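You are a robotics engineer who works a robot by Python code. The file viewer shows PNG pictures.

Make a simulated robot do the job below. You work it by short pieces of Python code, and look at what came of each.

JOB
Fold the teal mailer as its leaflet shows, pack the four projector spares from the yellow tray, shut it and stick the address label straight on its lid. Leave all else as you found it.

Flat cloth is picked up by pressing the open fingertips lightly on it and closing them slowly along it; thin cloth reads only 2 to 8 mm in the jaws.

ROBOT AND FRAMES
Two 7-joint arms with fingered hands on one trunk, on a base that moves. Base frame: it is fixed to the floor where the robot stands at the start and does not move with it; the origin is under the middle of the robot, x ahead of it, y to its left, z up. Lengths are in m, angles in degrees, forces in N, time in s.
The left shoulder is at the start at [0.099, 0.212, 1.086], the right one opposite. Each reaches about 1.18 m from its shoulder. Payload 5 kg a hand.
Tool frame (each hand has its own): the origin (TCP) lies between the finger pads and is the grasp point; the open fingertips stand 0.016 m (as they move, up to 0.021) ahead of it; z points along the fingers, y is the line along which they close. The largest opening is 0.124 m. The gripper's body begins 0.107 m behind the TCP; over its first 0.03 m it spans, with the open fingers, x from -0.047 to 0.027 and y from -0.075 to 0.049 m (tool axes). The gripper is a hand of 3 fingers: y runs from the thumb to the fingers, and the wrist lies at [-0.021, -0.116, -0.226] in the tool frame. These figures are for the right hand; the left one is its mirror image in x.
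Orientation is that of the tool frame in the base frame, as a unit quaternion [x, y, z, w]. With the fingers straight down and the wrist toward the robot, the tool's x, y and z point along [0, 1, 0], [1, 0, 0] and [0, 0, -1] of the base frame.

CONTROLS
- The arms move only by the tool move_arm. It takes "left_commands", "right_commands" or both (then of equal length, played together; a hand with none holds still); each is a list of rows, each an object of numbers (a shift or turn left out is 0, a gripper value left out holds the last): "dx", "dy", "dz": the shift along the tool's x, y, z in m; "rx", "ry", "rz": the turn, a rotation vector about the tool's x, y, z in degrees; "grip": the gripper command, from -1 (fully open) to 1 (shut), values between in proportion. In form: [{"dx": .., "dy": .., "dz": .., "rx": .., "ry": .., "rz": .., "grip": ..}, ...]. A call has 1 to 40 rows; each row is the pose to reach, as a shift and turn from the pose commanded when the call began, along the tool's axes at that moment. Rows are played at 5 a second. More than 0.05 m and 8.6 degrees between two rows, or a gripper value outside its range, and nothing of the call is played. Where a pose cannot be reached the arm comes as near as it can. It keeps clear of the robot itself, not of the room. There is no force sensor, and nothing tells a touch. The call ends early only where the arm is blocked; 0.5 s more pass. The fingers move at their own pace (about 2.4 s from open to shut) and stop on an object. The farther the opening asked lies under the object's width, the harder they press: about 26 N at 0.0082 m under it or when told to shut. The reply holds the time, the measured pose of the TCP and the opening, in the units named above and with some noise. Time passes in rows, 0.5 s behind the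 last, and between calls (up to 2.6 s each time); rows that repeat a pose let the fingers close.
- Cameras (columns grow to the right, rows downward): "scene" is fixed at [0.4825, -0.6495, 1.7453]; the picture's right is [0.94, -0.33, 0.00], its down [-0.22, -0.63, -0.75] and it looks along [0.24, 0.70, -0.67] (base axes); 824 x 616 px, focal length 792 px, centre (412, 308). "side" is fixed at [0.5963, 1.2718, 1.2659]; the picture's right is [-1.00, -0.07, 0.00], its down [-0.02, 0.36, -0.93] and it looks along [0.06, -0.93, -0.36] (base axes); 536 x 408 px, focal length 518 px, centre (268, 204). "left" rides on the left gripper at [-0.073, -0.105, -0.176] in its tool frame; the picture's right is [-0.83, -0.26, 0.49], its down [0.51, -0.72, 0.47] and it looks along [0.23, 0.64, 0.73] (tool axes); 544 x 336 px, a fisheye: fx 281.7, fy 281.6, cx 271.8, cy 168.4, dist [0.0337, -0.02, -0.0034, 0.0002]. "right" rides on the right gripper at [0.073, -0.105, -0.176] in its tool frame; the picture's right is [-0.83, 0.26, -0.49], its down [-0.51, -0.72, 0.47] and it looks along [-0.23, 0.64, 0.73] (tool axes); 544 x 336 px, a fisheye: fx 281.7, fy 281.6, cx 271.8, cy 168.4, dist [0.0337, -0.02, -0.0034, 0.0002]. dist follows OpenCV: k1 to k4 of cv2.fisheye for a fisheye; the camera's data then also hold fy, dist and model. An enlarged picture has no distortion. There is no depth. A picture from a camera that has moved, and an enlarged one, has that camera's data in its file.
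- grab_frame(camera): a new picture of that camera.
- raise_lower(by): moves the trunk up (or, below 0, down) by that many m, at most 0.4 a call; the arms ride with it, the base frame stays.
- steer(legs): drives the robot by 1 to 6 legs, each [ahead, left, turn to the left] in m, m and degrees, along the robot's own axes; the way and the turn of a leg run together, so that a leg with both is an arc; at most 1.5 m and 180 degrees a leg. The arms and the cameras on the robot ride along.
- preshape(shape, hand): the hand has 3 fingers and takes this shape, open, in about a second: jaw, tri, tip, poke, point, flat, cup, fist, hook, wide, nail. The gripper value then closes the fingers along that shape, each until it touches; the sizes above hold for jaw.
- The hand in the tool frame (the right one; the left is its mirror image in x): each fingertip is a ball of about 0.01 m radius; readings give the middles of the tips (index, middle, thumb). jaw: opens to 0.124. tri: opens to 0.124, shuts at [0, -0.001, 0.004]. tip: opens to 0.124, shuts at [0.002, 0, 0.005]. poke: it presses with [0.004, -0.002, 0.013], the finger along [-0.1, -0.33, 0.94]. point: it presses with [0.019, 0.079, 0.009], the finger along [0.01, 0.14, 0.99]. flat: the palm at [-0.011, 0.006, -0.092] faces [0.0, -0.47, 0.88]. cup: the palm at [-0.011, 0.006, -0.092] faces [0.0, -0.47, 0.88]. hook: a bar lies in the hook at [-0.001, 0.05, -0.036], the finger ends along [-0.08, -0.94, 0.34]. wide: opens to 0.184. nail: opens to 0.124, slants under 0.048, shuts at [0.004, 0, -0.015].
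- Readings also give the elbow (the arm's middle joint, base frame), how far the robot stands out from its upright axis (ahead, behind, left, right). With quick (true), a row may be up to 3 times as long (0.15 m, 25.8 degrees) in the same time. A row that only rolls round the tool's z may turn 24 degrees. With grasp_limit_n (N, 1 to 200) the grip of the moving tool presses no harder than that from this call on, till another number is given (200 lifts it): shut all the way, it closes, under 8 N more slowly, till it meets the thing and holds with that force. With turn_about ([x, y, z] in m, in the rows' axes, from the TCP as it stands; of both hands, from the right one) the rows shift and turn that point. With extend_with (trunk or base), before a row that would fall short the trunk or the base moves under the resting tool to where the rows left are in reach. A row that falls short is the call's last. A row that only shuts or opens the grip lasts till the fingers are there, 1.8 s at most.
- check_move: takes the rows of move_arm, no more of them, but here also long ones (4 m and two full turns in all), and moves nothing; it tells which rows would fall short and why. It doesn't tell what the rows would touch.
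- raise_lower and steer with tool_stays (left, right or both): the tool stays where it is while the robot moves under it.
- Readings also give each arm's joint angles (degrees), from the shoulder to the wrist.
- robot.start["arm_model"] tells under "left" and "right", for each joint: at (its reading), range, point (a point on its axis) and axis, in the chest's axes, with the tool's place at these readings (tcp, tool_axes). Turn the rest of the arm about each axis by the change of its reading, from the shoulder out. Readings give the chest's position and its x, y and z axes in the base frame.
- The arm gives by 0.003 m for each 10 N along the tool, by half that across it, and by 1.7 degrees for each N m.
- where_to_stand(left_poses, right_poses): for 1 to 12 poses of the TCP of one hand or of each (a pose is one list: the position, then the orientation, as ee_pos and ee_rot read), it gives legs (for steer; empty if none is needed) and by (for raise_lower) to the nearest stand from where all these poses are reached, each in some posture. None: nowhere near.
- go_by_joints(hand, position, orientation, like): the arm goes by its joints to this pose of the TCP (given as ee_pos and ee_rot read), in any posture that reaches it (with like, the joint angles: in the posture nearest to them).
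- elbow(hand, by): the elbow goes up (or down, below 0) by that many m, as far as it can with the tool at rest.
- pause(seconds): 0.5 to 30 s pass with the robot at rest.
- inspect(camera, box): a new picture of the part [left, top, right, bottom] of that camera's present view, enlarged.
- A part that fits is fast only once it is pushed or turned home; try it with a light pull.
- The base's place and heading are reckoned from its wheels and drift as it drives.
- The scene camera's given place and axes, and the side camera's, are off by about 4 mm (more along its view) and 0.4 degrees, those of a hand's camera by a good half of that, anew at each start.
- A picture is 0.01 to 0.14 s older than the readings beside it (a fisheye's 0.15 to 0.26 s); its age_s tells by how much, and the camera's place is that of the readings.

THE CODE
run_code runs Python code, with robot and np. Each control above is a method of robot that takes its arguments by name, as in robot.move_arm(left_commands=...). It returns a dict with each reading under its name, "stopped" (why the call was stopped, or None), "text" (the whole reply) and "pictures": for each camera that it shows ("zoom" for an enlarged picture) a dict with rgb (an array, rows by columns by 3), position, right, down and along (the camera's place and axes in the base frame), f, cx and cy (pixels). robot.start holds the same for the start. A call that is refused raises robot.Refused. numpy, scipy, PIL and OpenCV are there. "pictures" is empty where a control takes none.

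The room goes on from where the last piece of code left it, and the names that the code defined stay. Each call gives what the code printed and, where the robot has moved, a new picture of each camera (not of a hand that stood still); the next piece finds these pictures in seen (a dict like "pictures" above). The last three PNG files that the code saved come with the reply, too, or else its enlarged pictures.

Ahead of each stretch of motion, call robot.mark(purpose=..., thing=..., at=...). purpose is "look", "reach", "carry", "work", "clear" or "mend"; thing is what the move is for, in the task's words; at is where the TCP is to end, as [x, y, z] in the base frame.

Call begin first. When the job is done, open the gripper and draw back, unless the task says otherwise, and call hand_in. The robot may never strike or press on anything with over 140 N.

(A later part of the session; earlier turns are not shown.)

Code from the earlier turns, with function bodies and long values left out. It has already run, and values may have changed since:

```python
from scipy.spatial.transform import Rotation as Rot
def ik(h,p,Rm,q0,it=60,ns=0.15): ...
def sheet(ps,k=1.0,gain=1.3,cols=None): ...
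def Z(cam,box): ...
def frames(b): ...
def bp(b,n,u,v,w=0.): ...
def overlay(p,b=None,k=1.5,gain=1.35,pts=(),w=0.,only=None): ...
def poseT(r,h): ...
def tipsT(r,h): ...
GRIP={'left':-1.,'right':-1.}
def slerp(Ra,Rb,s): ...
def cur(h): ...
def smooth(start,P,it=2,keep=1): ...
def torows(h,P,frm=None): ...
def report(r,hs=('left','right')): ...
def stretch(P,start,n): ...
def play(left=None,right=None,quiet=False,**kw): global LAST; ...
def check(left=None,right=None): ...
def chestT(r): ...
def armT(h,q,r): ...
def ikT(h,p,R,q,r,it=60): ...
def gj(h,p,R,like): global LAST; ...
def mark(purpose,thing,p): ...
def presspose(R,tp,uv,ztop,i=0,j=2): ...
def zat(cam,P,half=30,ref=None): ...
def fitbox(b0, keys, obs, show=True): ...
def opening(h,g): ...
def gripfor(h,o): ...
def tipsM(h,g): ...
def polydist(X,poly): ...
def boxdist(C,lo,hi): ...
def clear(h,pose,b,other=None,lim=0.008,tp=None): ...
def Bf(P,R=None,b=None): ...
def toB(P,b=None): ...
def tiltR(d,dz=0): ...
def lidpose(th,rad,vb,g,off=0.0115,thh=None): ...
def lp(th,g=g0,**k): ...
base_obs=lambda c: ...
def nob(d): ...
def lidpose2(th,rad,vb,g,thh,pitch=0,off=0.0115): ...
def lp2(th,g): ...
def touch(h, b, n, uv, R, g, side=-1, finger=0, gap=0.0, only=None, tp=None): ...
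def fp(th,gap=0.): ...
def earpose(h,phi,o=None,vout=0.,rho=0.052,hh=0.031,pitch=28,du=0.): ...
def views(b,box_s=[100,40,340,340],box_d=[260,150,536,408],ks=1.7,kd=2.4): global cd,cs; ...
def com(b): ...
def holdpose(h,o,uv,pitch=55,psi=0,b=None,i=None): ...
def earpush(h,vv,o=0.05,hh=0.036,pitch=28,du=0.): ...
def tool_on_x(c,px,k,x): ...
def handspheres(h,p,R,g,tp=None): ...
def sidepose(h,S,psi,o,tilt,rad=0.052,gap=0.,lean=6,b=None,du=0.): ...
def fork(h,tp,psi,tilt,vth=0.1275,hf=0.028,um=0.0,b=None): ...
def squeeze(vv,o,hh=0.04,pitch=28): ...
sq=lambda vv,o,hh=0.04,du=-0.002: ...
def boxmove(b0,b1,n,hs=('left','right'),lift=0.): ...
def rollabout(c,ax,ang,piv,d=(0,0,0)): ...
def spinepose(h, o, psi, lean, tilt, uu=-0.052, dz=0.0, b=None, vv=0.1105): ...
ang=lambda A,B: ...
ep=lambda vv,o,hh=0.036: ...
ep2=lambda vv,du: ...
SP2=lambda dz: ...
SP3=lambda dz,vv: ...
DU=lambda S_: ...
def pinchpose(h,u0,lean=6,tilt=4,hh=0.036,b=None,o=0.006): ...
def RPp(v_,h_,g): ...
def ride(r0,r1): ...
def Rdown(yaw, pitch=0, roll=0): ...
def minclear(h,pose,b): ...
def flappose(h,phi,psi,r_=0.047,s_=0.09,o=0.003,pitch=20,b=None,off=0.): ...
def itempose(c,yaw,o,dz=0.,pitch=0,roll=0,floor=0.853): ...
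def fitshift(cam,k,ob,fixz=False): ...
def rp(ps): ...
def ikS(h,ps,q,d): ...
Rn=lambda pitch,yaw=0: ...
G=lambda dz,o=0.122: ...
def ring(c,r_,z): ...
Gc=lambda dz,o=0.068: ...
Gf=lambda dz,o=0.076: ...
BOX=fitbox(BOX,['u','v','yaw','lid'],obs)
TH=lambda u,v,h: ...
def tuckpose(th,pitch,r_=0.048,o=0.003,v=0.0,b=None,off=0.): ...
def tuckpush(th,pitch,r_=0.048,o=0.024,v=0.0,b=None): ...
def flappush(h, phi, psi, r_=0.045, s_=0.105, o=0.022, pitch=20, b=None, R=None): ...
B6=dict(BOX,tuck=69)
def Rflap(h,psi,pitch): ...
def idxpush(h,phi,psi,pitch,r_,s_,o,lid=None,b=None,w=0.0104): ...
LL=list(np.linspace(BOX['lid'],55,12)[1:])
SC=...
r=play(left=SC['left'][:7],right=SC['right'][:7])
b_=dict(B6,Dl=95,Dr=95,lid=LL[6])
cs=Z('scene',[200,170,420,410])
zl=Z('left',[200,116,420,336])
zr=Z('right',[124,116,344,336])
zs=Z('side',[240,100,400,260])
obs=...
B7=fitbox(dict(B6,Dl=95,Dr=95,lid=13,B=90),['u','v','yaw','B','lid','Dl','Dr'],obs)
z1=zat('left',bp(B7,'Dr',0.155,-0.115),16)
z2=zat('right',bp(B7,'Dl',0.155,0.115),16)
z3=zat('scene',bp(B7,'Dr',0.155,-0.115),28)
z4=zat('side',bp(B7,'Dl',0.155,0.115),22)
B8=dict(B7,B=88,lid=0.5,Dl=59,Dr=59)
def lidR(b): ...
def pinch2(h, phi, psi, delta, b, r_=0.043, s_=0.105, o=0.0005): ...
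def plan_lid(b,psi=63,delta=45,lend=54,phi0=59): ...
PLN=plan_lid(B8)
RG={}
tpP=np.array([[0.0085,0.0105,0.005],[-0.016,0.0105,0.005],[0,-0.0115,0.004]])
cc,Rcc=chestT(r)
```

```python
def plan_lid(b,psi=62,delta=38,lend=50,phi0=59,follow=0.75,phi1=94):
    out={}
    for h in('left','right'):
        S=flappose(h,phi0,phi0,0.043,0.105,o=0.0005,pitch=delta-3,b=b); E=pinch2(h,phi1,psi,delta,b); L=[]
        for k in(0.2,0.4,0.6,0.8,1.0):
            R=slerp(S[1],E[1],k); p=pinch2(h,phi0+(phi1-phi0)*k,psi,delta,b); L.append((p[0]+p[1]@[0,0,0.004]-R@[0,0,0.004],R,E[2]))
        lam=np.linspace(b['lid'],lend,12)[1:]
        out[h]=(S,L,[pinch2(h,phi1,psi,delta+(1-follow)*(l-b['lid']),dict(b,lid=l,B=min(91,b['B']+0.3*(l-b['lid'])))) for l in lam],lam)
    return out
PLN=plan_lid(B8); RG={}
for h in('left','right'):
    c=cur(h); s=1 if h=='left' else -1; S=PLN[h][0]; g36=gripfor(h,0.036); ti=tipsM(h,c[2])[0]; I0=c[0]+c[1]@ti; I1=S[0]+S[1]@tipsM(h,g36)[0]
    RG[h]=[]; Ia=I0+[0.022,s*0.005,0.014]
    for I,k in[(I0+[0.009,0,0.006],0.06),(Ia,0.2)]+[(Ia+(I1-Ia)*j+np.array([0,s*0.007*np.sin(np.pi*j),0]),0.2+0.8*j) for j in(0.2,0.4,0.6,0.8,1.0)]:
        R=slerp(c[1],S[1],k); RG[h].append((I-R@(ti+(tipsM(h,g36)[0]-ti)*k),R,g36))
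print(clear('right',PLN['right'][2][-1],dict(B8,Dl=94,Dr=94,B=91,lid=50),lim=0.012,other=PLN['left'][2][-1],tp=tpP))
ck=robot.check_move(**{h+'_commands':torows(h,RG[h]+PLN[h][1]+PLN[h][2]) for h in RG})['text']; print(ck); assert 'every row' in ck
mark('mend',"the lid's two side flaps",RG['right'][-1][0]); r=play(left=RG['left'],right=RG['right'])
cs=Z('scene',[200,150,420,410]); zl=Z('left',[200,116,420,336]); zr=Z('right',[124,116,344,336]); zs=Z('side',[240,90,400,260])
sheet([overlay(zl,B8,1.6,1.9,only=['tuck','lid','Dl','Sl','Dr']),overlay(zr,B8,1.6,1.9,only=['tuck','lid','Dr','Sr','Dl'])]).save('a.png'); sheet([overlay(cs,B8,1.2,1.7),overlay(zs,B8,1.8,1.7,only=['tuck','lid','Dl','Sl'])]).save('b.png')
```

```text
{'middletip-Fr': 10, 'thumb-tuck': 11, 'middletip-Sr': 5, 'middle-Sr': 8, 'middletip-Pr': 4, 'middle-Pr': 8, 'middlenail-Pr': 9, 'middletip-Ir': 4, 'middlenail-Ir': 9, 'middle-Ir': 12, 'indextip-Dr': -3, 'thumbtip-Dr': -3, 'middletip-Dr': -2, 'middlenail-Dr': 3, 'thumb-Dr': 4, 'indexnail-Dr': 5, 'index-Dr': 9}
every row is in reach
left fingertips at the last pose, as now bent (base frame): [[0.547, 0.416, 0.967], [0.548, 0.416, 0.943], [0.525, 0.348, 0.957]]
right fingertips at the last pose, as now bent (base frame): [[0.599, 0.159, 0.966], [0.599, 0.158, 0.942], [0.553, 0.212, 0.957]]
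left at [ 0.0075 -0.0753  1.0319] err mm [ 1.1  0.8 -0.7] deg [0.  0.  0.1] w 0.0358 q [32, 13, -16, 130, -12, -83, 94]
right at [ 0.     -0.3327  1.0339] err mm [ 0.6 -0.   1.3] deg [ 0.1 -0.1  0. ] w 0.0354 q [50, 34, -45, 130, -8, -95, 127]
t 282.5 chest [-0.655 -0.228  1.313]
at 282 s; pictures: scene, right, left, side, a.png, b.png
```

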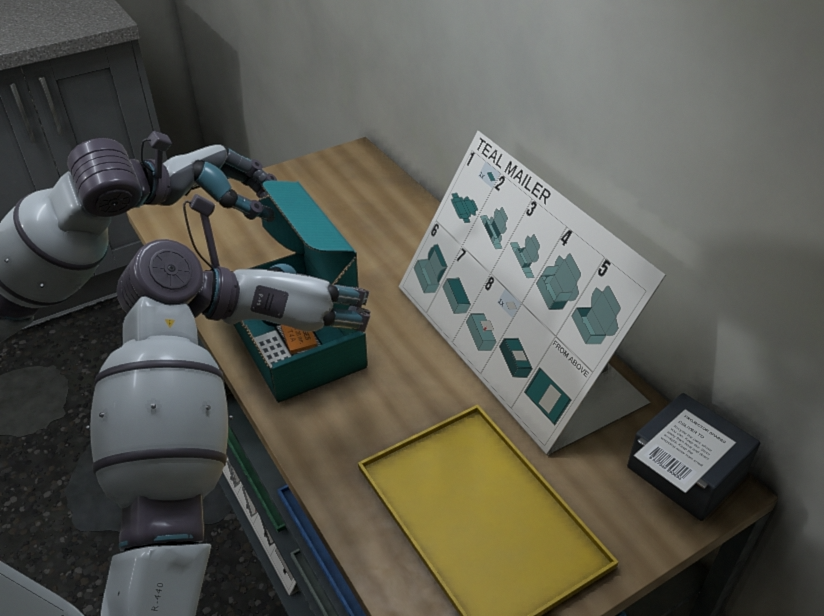

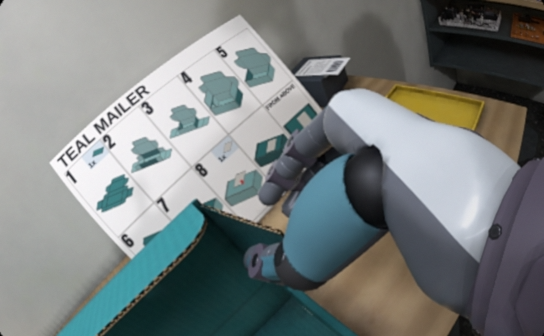

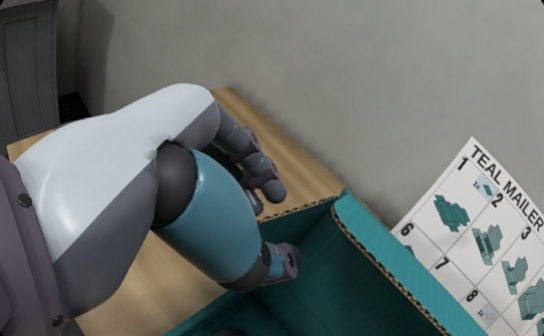

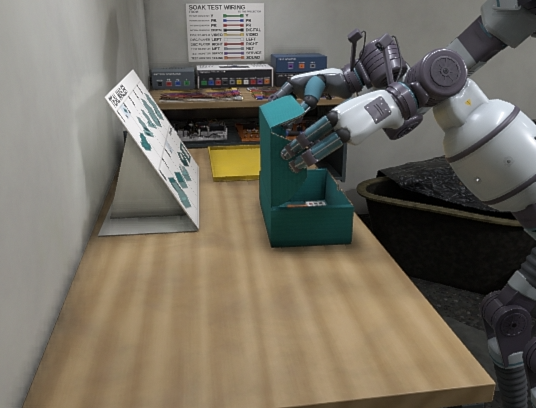

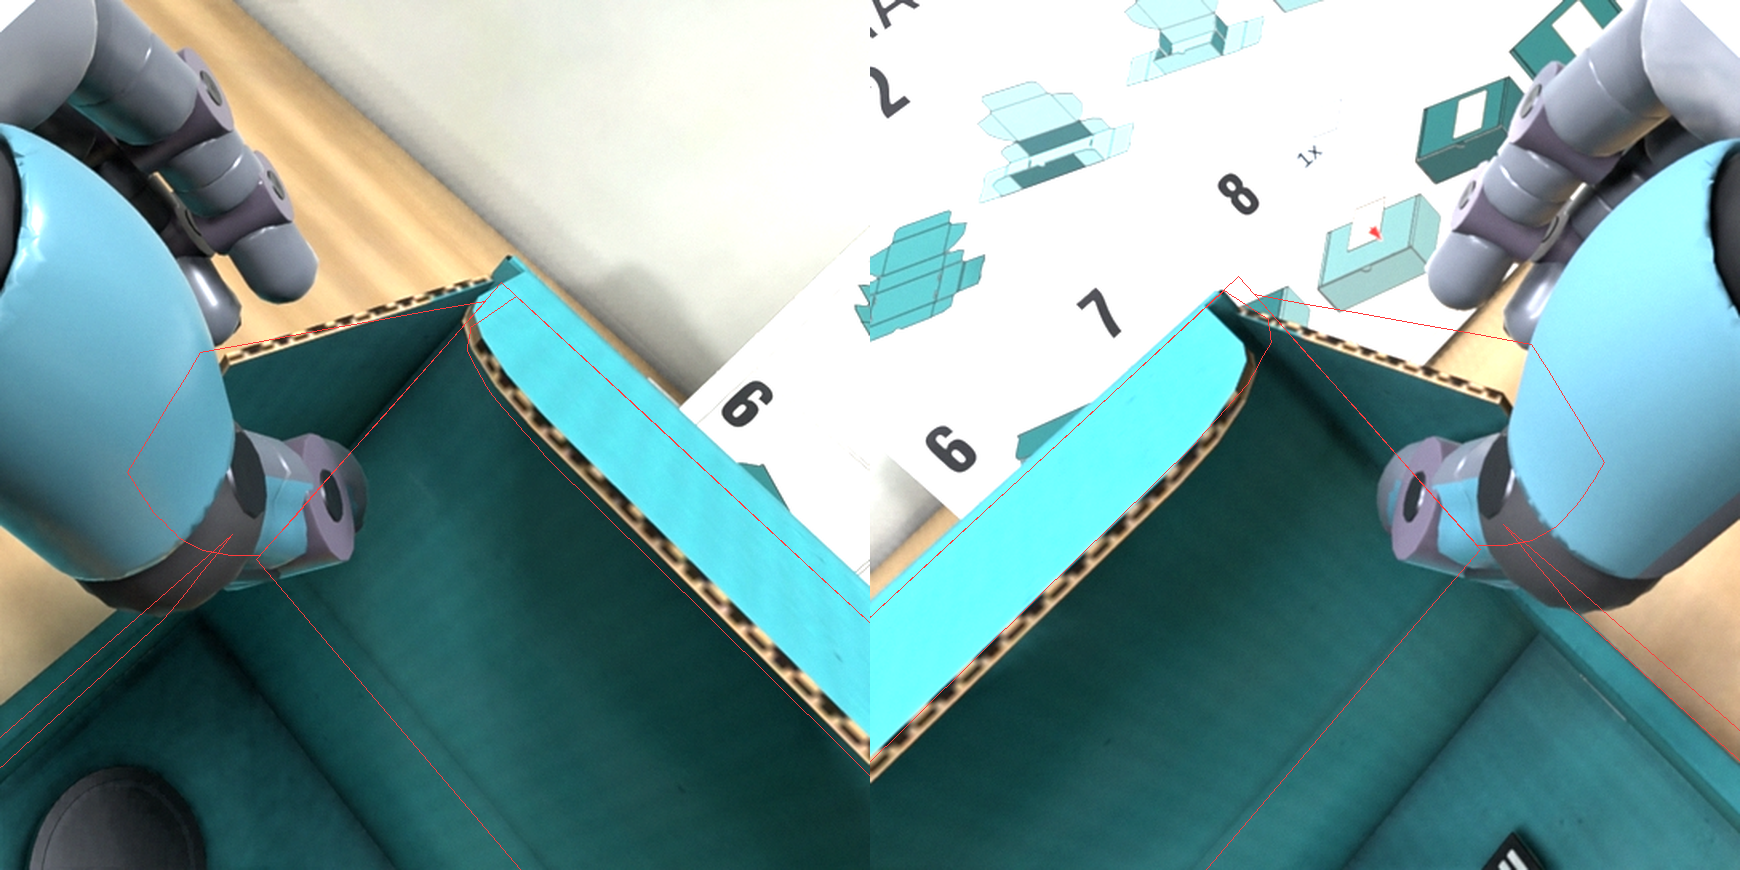

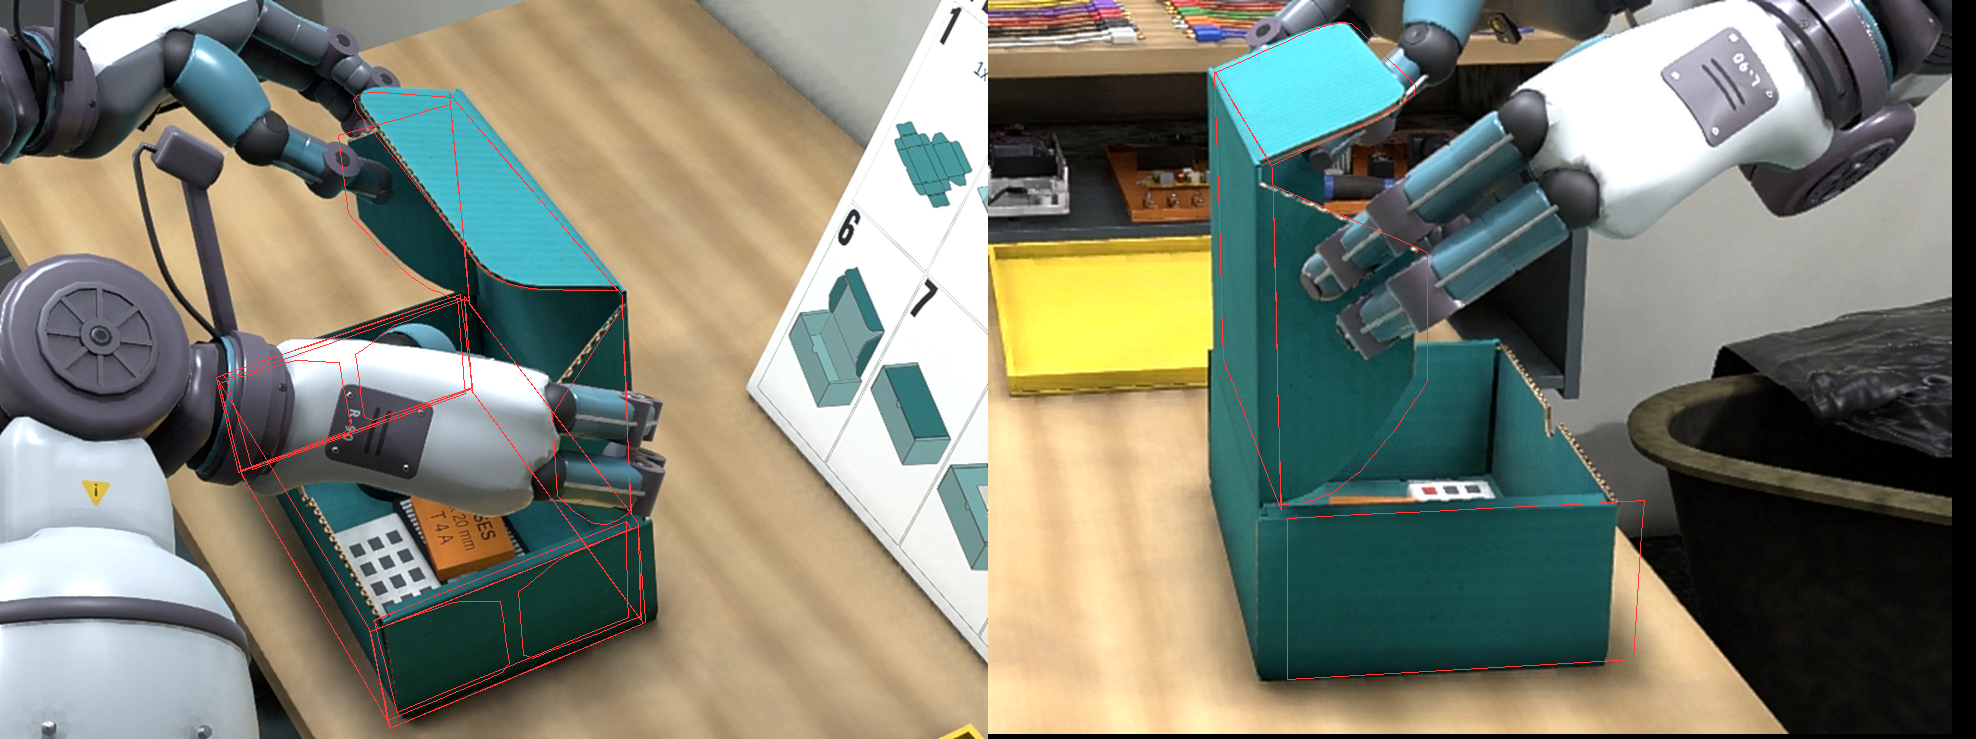

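```python
obs=[(zs,1.8,'Sl',(0.0755,0.1155),(1260-988,680)),(zs,1.8,'Sl',(-0.0755,0.1155),(1607-988,662)),(zs,1.8,'Sl',(-0.0755,0.189),(1613-988,503)),(zs,1.8,'lid',(0.292,0.1045),(1259-988,164)),(zs,1.8,'lid',(0.292,-0.1045),(1212-988,70)),(zs,1.8,'Dl',(0.2105,0.169),(1414-988,372)),(zs,1.8,'lid',(0.147,0.1045),(1263-988,505)),
(cs,1.2,'lid',(0.292,0.1045),(458,92)),(cs,1.2,'lid',(0.292,-0.1045),(626,292)),(cs,1.2,'Sr',(0.0755,-0.1155),(657,620)),(cs,1.2,'Sr',(-0.0755,-0.1155),(403,714)),(cs,1.2,'Sr',(-0.0755,-0.189),(388,623)),(cs,1.2,'Sr',(0.0755,-0.189),(652,519)),
(zl,1.6,'Dl',(0.263,0.169),(226,360)),(zl,1.6,'lid',(0.292,0.1045),(511,260)),(zr,1.6,'Dr',(0.263,-0.169),(1503-870,398)),(zr,1.6,'lid',(0.292,-0.1045),(1223-870,293))]
B8=fitbox(dict(B8,Dl=66,Dr=66),['u','v','yaw','B','lid','Dl','Dr'],obs)
sheet([overlay(zl,B8,1.3,1.9,only=['tuck','lid','Dl','Sl','Dr']),overlay(zr,B8,1.3,1.9,only=['tuck','lid','Dr','Sr','Dl'])]).save('a.png'); sheet([overlay(cs,B8,1.2,1.7),overlay(zs,B8,1.8,1.7,only=['tuck','lid','Dl','Sl'])]).save('b.png')
```

```text
{'u': -0.026, 'v': -0.2015, 'yaw': -2.5596, 'B': 92.3762, 'lid': -3.3819, 'Dl': 66.0296, 'Dr': 70.4335} res mm [-1.4  0.6 -0.3  1.   1.3  0.8 -0.5  1.6 -1.4  0.6  0.9  2.5  0.4  2.7
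  0.  -1.4 -0.6  0.4  0.8 -2.5 -0.6  1.7 -1.9 -1.3  0.  -0.1 -0.4  0.8
 -0.4  2.3 -0.5 -0.2  1.9 -4.2]
at 282 s; pictures: a.png, b.png
```

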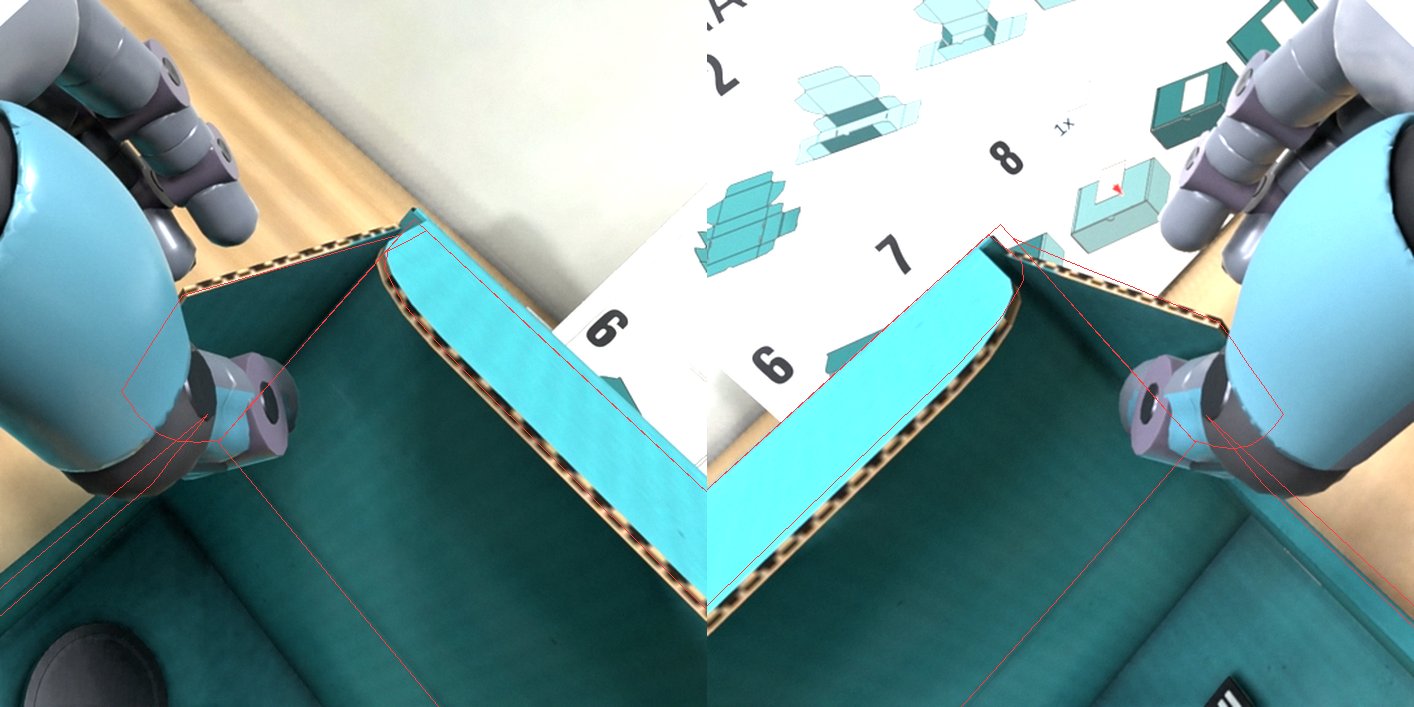

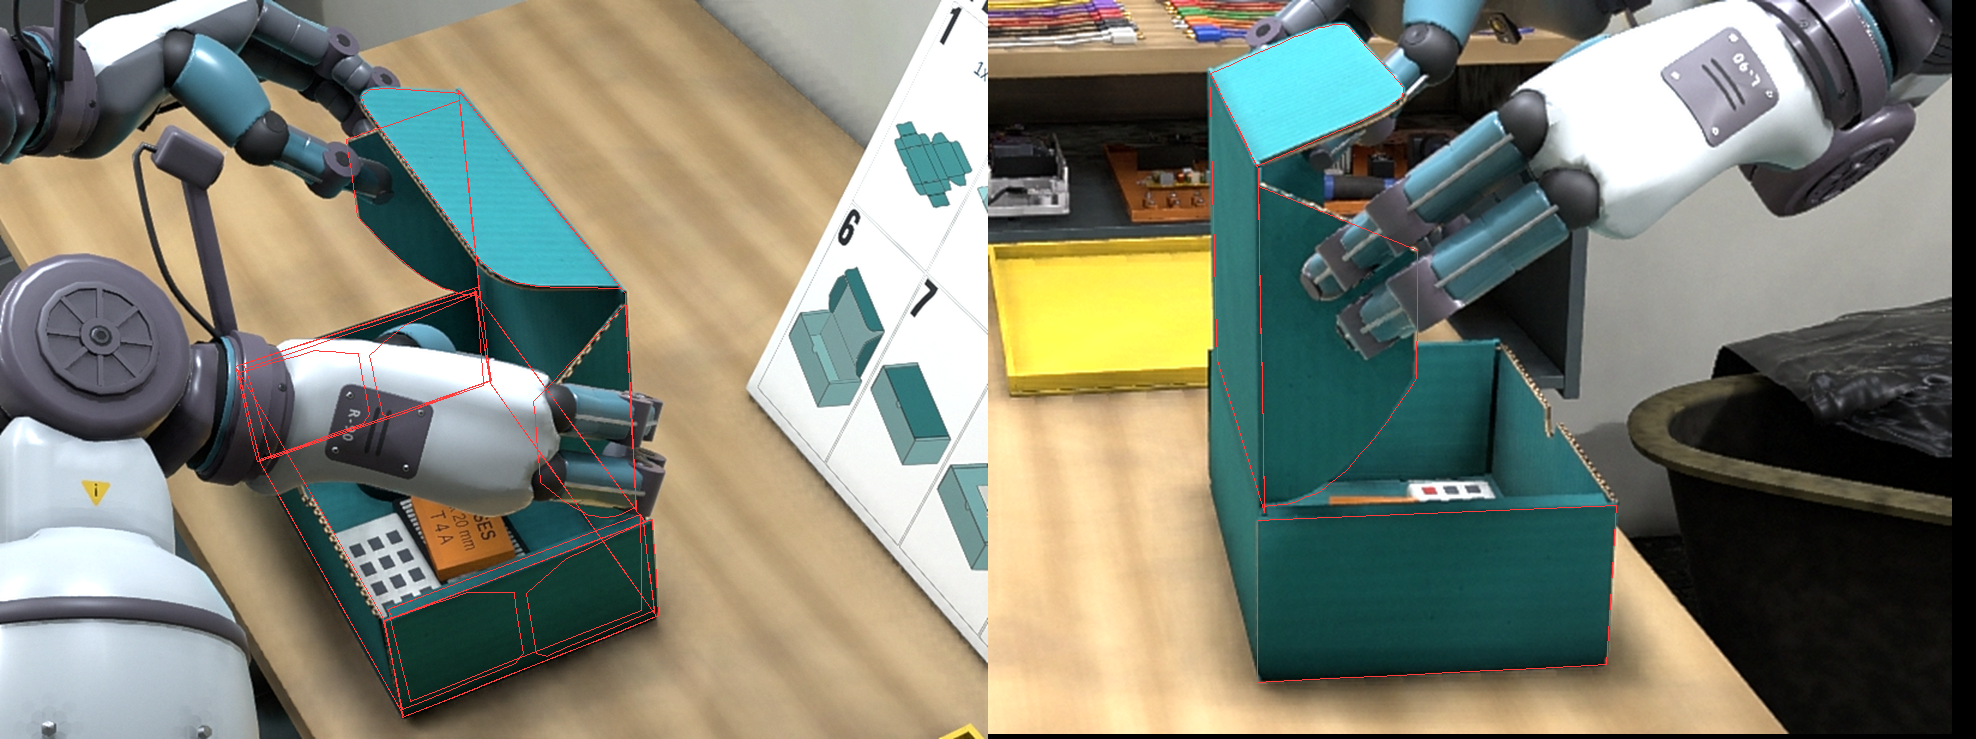

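```python
B8=dict(B8,B=91.4,lid=-2.4,Dl=67,Dr=67,u=-0.0265)
def plan_lid(b,psi=62,delta=38,lend=49.5,phi0=67,follow=0.75,phi1=94):
    out={}
    for h in('left','right'):
        S=flappose(h,phi0,60,0.043,0.105,o=0.0005,pitch=delta-3,b=b); E=pinch2(h,phi1,psi,delta,b); L=[]
        for k in(0.25,0.5,0.75,1.0):
            R=slerp(S[1],E[1],k); p=pinch2(h,phi0+(phi1-phi0)*k,psi,delta,b); L.append((p[0]+p[1]@[0,0,0.004]-R@[0,0,0.004],R,E[2]))
        lam=np.linspace(b['lid'],lend,13)[1:]
        out[h]=(S,L,[pinch2(h,phi1,psi,delta+(1-follow)*(l-b['lid']),dict(b,lid=l)) for l in lam],lam)
    return out
PLN=plan_lid(B8)
print([(PLN[h][0][0]-cur(h)[0]).round(4) for h in PLN])
ck=robot.check_move(**{h+'_commands':torows(h,[PLN[h][0]]+PLN[h][1]+PLN[h][2]) for h in PLN})['text']; assert 'every row' in ck
mark('work','the lid, its flaps going inside the side walls',PLN['right'][2][-1][0])
r=play(left=[PLN['left'][0][:2]+(GRIP['left'],),PLN['left'][0]],right=[PLN['right'][0][:2]+(GRIP['right'],),PLN['right'][0]],grasp_limit_n=14,quiet=True); print(r['left_width'],r['right_width'])
assert max(r['left_width'],r['right_width'])<0.012
r=play(left=PLN['left'][1]+PLN['left'][2][:5],right=PLN['right'][1]+PLN['right'][2][:5])
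for h in('left','right'): print(r[h+'_fingertips'],toB(tipsT(r,h),B8).round(4).tolist())
b_=dict(B8,Dl=94,Dr=94,lid=PLN['left'][3][4]); print(b_['lid'])
cs=Z('scene',[200,150,420,410]); zl=Z('left',[200,116,420,336]); zr=Z('right',[124,116,344,336]); zs=Z('side',[240,90,400,260])
sheet([overlay(zl,b_,1.6,1.9,only=['tuck','lid','Dl','Sl','Dr']),overlay(zr,b_,1.6,1.9,only=['tuck','lid','Dr','Sr','Dl'])]).save('a.png'); sheet([overlay(cs,b_,1.2,1.7),overlay(zs,b_,1.8,1.7,only=['tuck','lid','Dl','Sl'])]).save('b.png')
```

```text
[array([ 0.0044, -0.0039, -0.0003]), array([ 0.0004,  0.007 , -0.0003])]
0.0 0.0014
left at [-0.0302 -0.0936  1.0121] err mm [-0.3  4.2  3.3] deg [ 0.2 -0.4  1.2] w 0.0006 q [22, 16, -20, 133, -20, -71, 119]
right at [-0.0397 -0.3081  1.0104] err mm [-0.6 -3.7  1.6] deg [-0.1 -0.6 -1. ] w 0.0013 q [40, 30, -47, 131, -26, -90, 146]
t 287.0 chest [-0.656 -0.228  1.312]
[[-0.0091, 0.0076, 0.005], [0.0147, 0.0093, 0.0051], [0.0012, -0.0118, 0.0031]] [[0.0023, 0.1122, 0.166], [-0.006, 0.1135, 0.1437], [-0.0113, 0.0957, 0.1605]]
[[0.0085, 0.0062, 0.0062], [-0.0159, 0.0091, 0.0047], [-0.0015, -0.0144, 0.0025]] [[0.0025, -0.1098, 0.1636], [-0.0067, -0.1129, 0.141], [-0.0129, -0.0931, 0.1592]]
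19.225
at 287 s; pictures: scene, right, left, side, a.png, b.png
```

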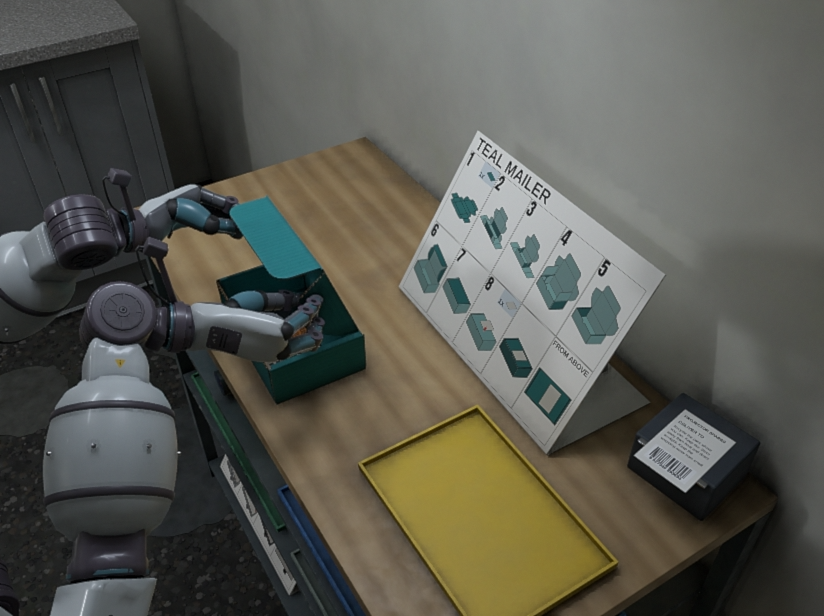

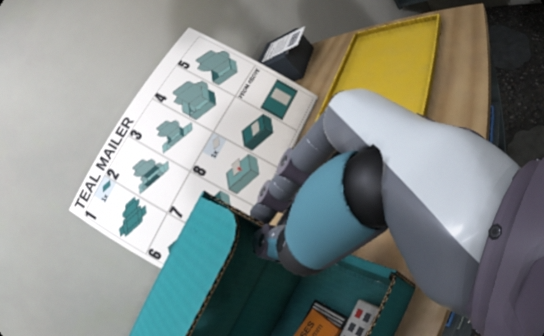

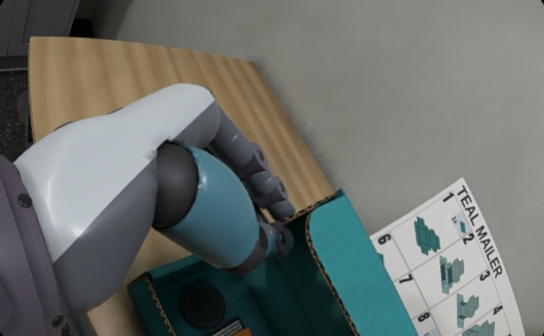

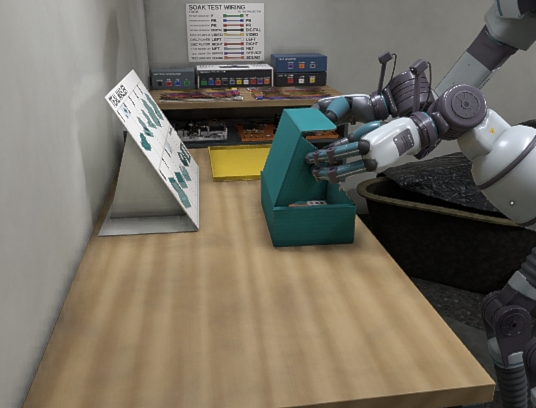

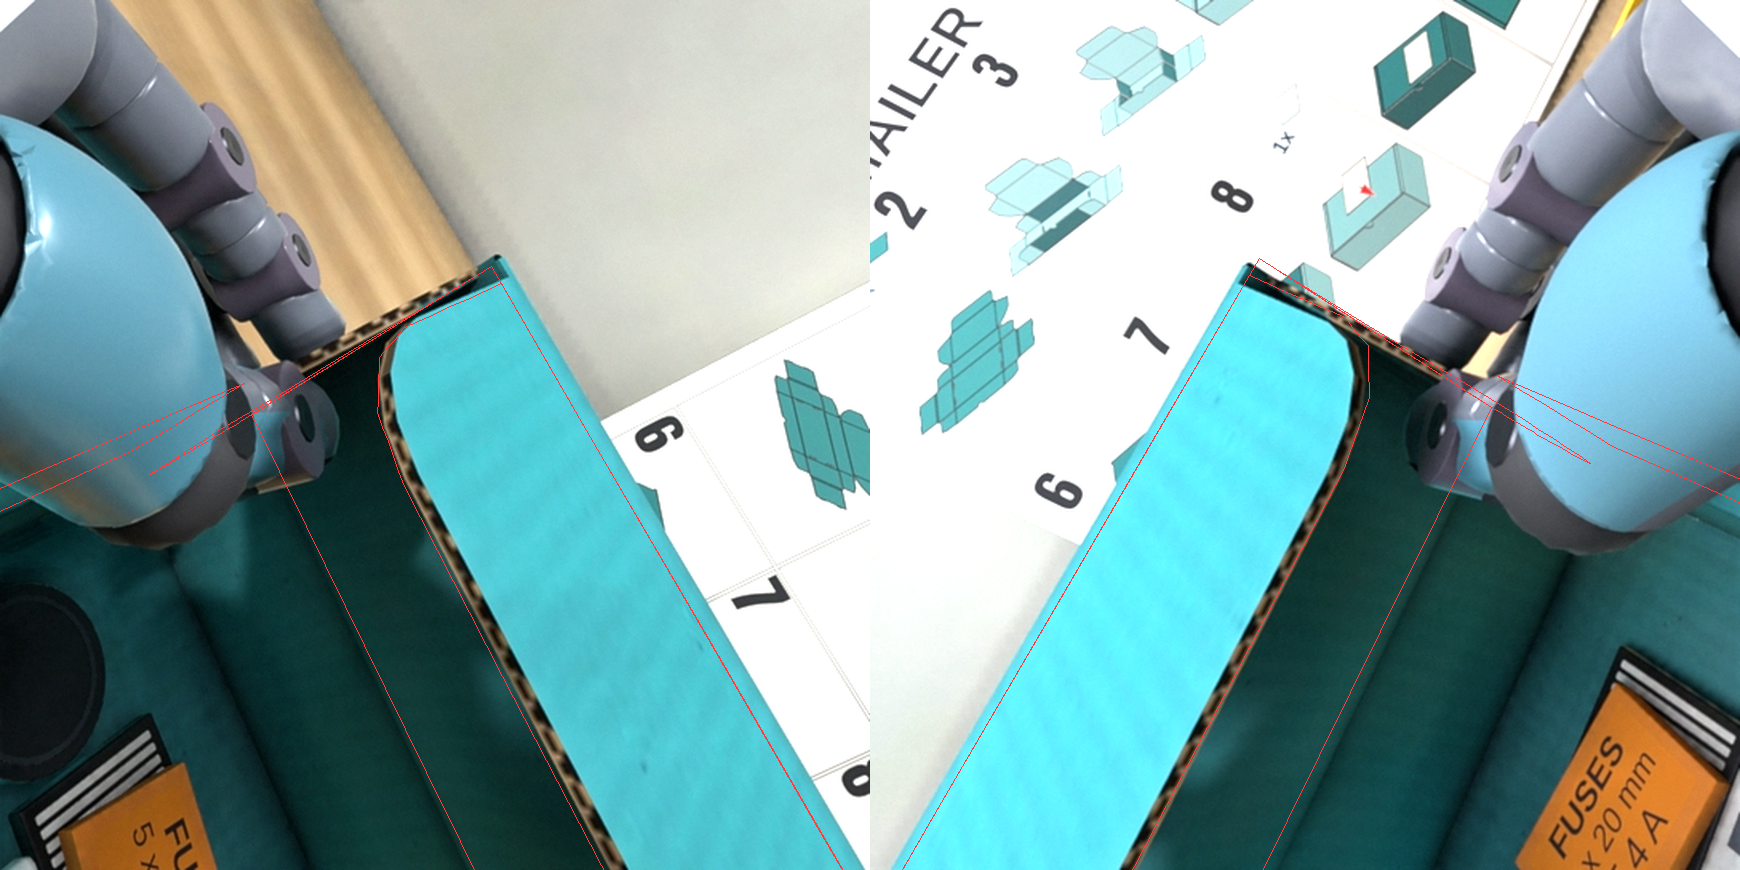

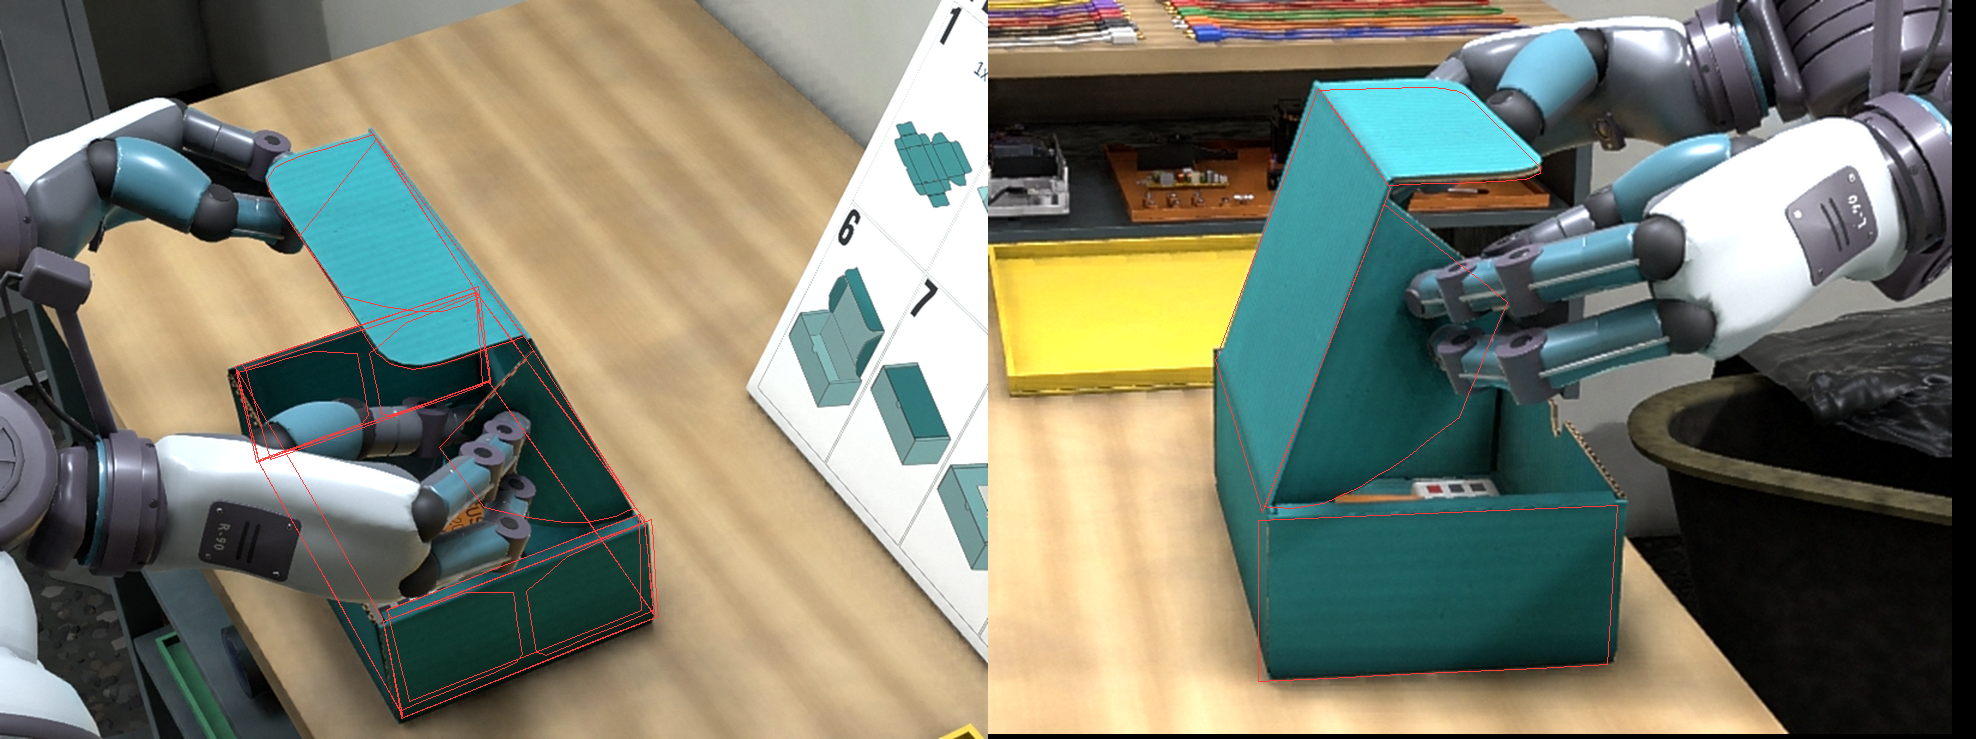

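```python
inw={'left':np.array([-0.001,-0.0015,0]),'right':np.array([-0.001,0.0015,0])}
P2={h:[(p+inw[h],R,g) for p,R,g in PLN[h][2][5:]] for h in PLN}
r=play(left=P2['left'],right=P2['right'])
for h in('left','right'): print(r[h+'_fingertips'],toB(tipsT(r,h),B8).round(4).tolist())
b_=dict(B8,Dl=94,Dr=94,lid=49.5)
cs=Z('scene',[190,190,400,410]); zl=Z('left',[130,116,420,336]); zr=Z('right',[124,116,414,336]); zs=Z('side',[240,110,400,260])
sheet([overlay(zl,b_,1.6,1.9,only=['tuck','lid','Dl','Sl','Dr']),overlay(zr,b_,1.6,1.9,only=['tuck','lid','Dr','Sr','Dl'])]).save('a.png'); sheet([overlay(cs,b_,1.2,1.7,only=['tuck','lid','Dr','Sr','F']),overlay(zs,b_,1.8,1.7,only=['tuck','lid','Sl'])]).save('b.png')
```

```text
left at [-0.0636 -0.0927  0.9622] err mm [-1.1  5.2  5. ] deg [-0.3 -0.8  1.3] w 0.0001 q [6, 8, -14, 124, -53, -29, 143]
right at [-0.0725 -0.3041  0.9599] err mm [-0.8 -2.6  2.7] deg [ 0.3 -0.6 -1.3] w 0.0019 q [25, 29, -48, 122, -63, -69, 168]
t 288.9 chest [-0.656 -0.228  1.312]
[[-0.0082, 0.0092, 0.0047], [0.0147, 0.0093, 0.0051], [0.0008, -0.0132, 0.0044]] [[-0.0337, 0.1131, 0.119], [-0.033, 0.1129, 0.0961], [-0.0439, 0.0932, 0.1099]]
[[0.0091, 0.0078, 0.0048], [-0.0159, 0.0091, 0.0047], [-0.0015, -0.0144, 0.0025]] [[-0.0337, -0.1094, 0.1175], [-0.0329, -0.1105, 0.0925], [-0.0456, -0.0905, 0.1069]]
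at 289 s; pictures: scene, right, left, side, a.png, b.png
```

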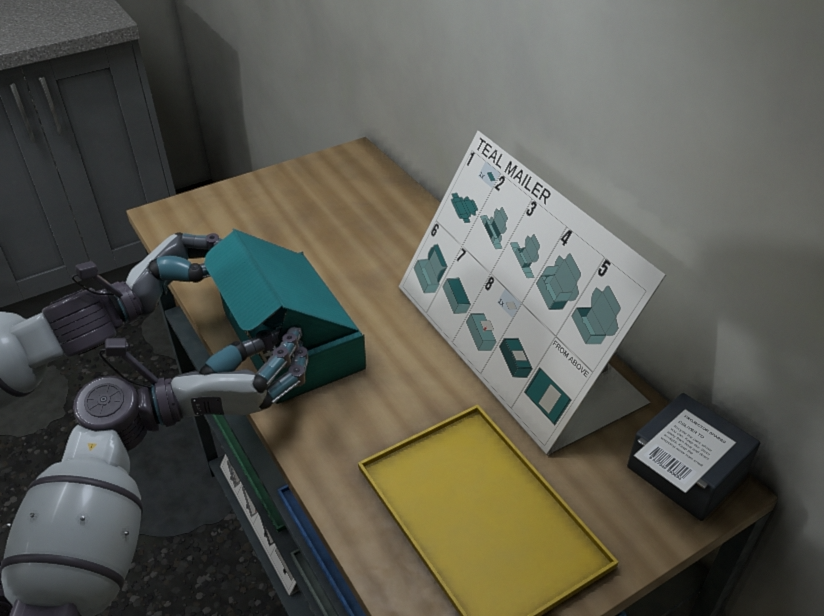

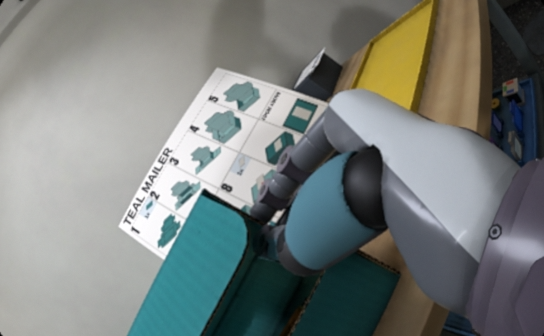

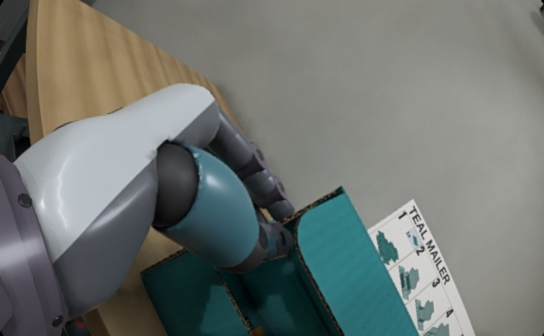

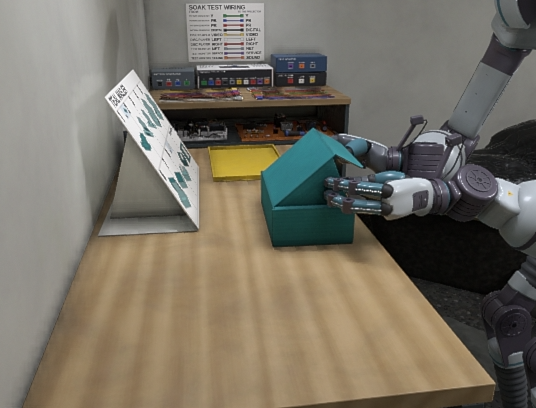

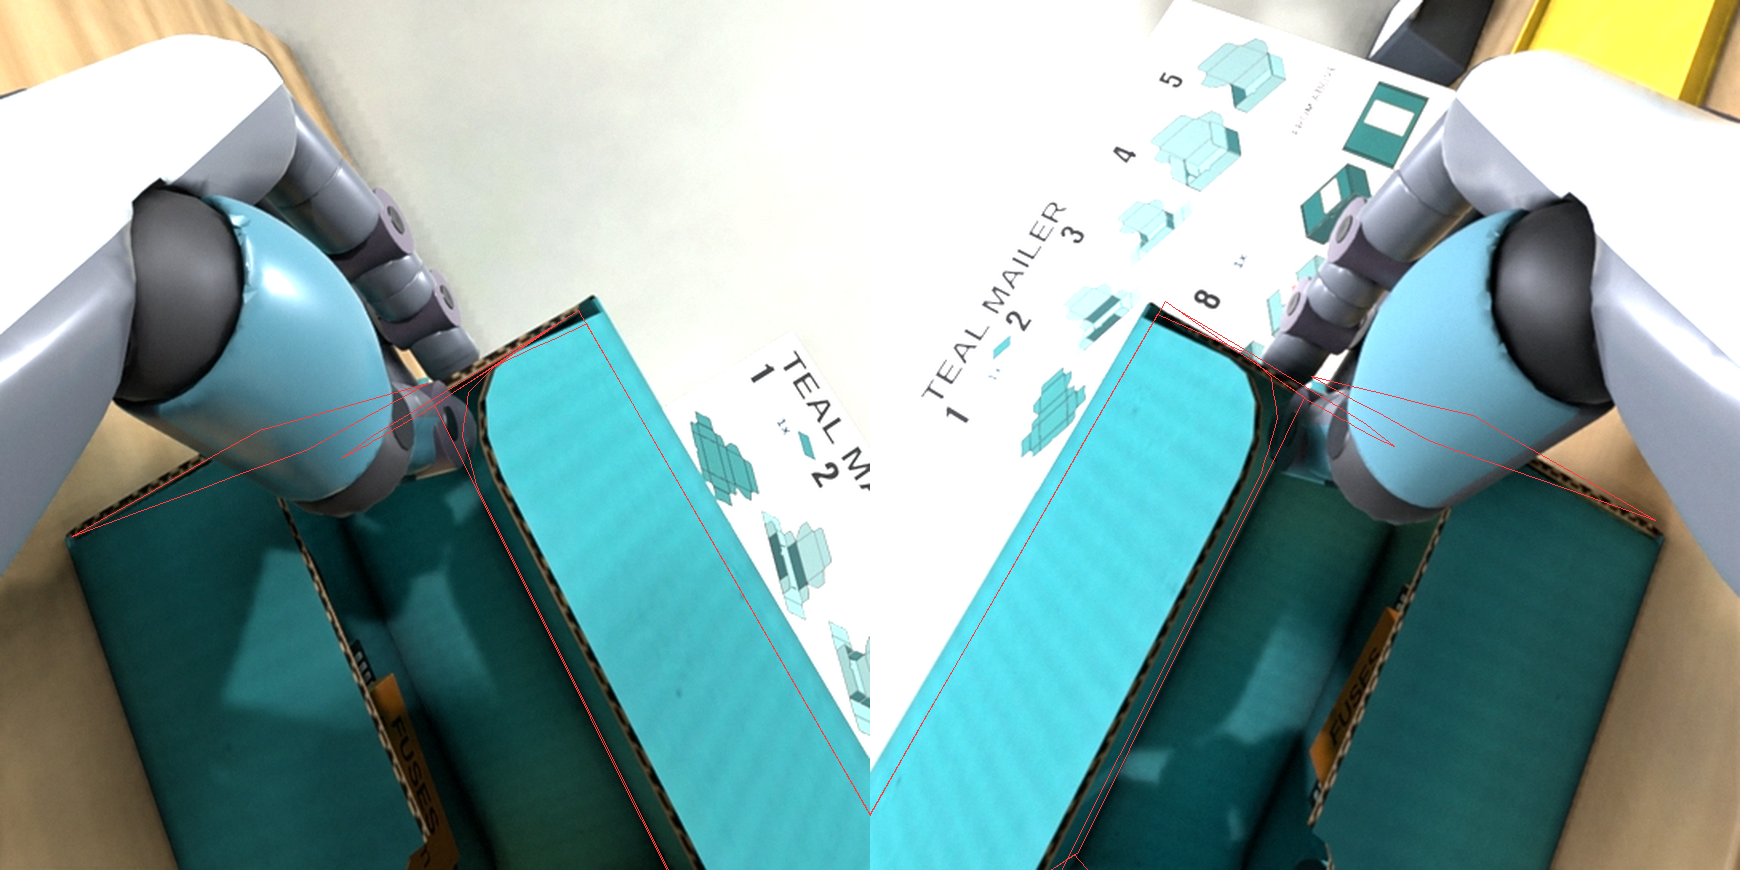

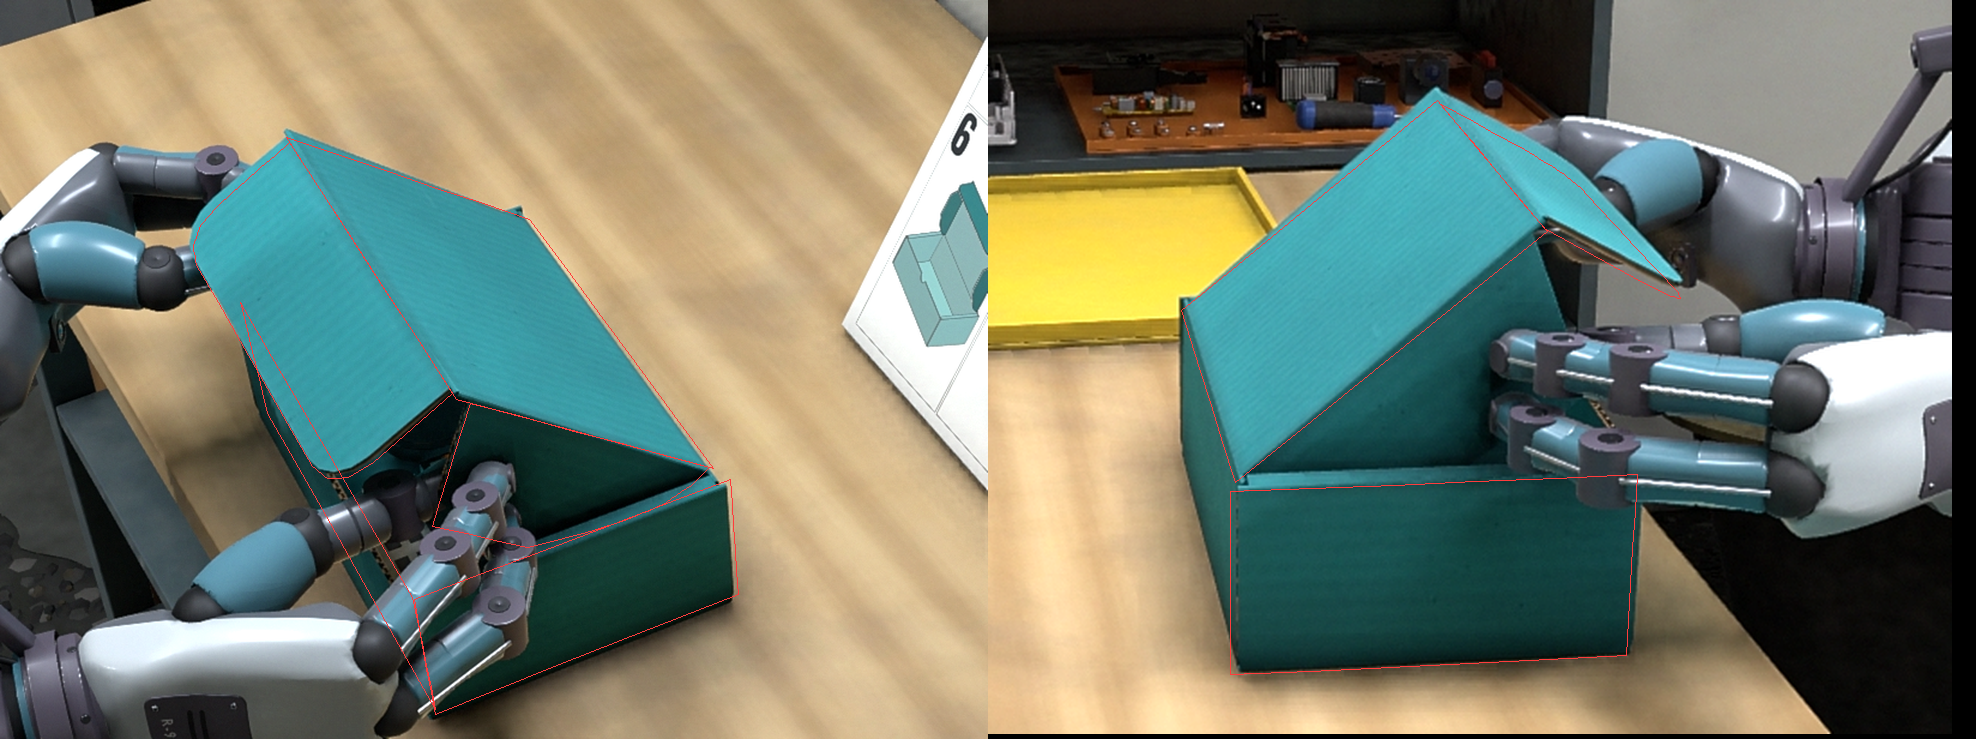

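```python
mark('clear',"the lid's two side flaps",cur('right')[0])
r=play(left=[cur('left')[:2]+(gripfor('left',0.032),)],right=[cur('right')[:2]+(gripfor('right',0.032),)])
cs=Z('scene',[190,190,400,410]); zs=Z('side',[240,110,400,260]); zl=Z('left',[130,116,420,336]); zr=Z('right',[124,116,414,336])
sheet([overlay(cs,b_,1.2,1.7,only=['tuck','lid','Dr','Sr','F']),overlay(zs,b_,1.8,1.7,only=['tuck','lid','Sl'])]).save('b.png')
```

```text
left at [-0.062  -0.0979  0.9576] err mm [0.5 0.  0.4] deg [-0.3  0.   0.1] w 0.032 q [6, 9, -15, 124, -52, -30, 142]
right at [-0.0719 -0.3     0.9585] err mm [-0.2  1.5  1.3] deg [-0.2 -0.   0.2] w 0.0312 q [25, 29, -48, 123, -62, -68, 167]
t 290.7 chest [-0.656 -0.228  1.313]
at 291 s; pictures: scene, right, left, side, b.png
```

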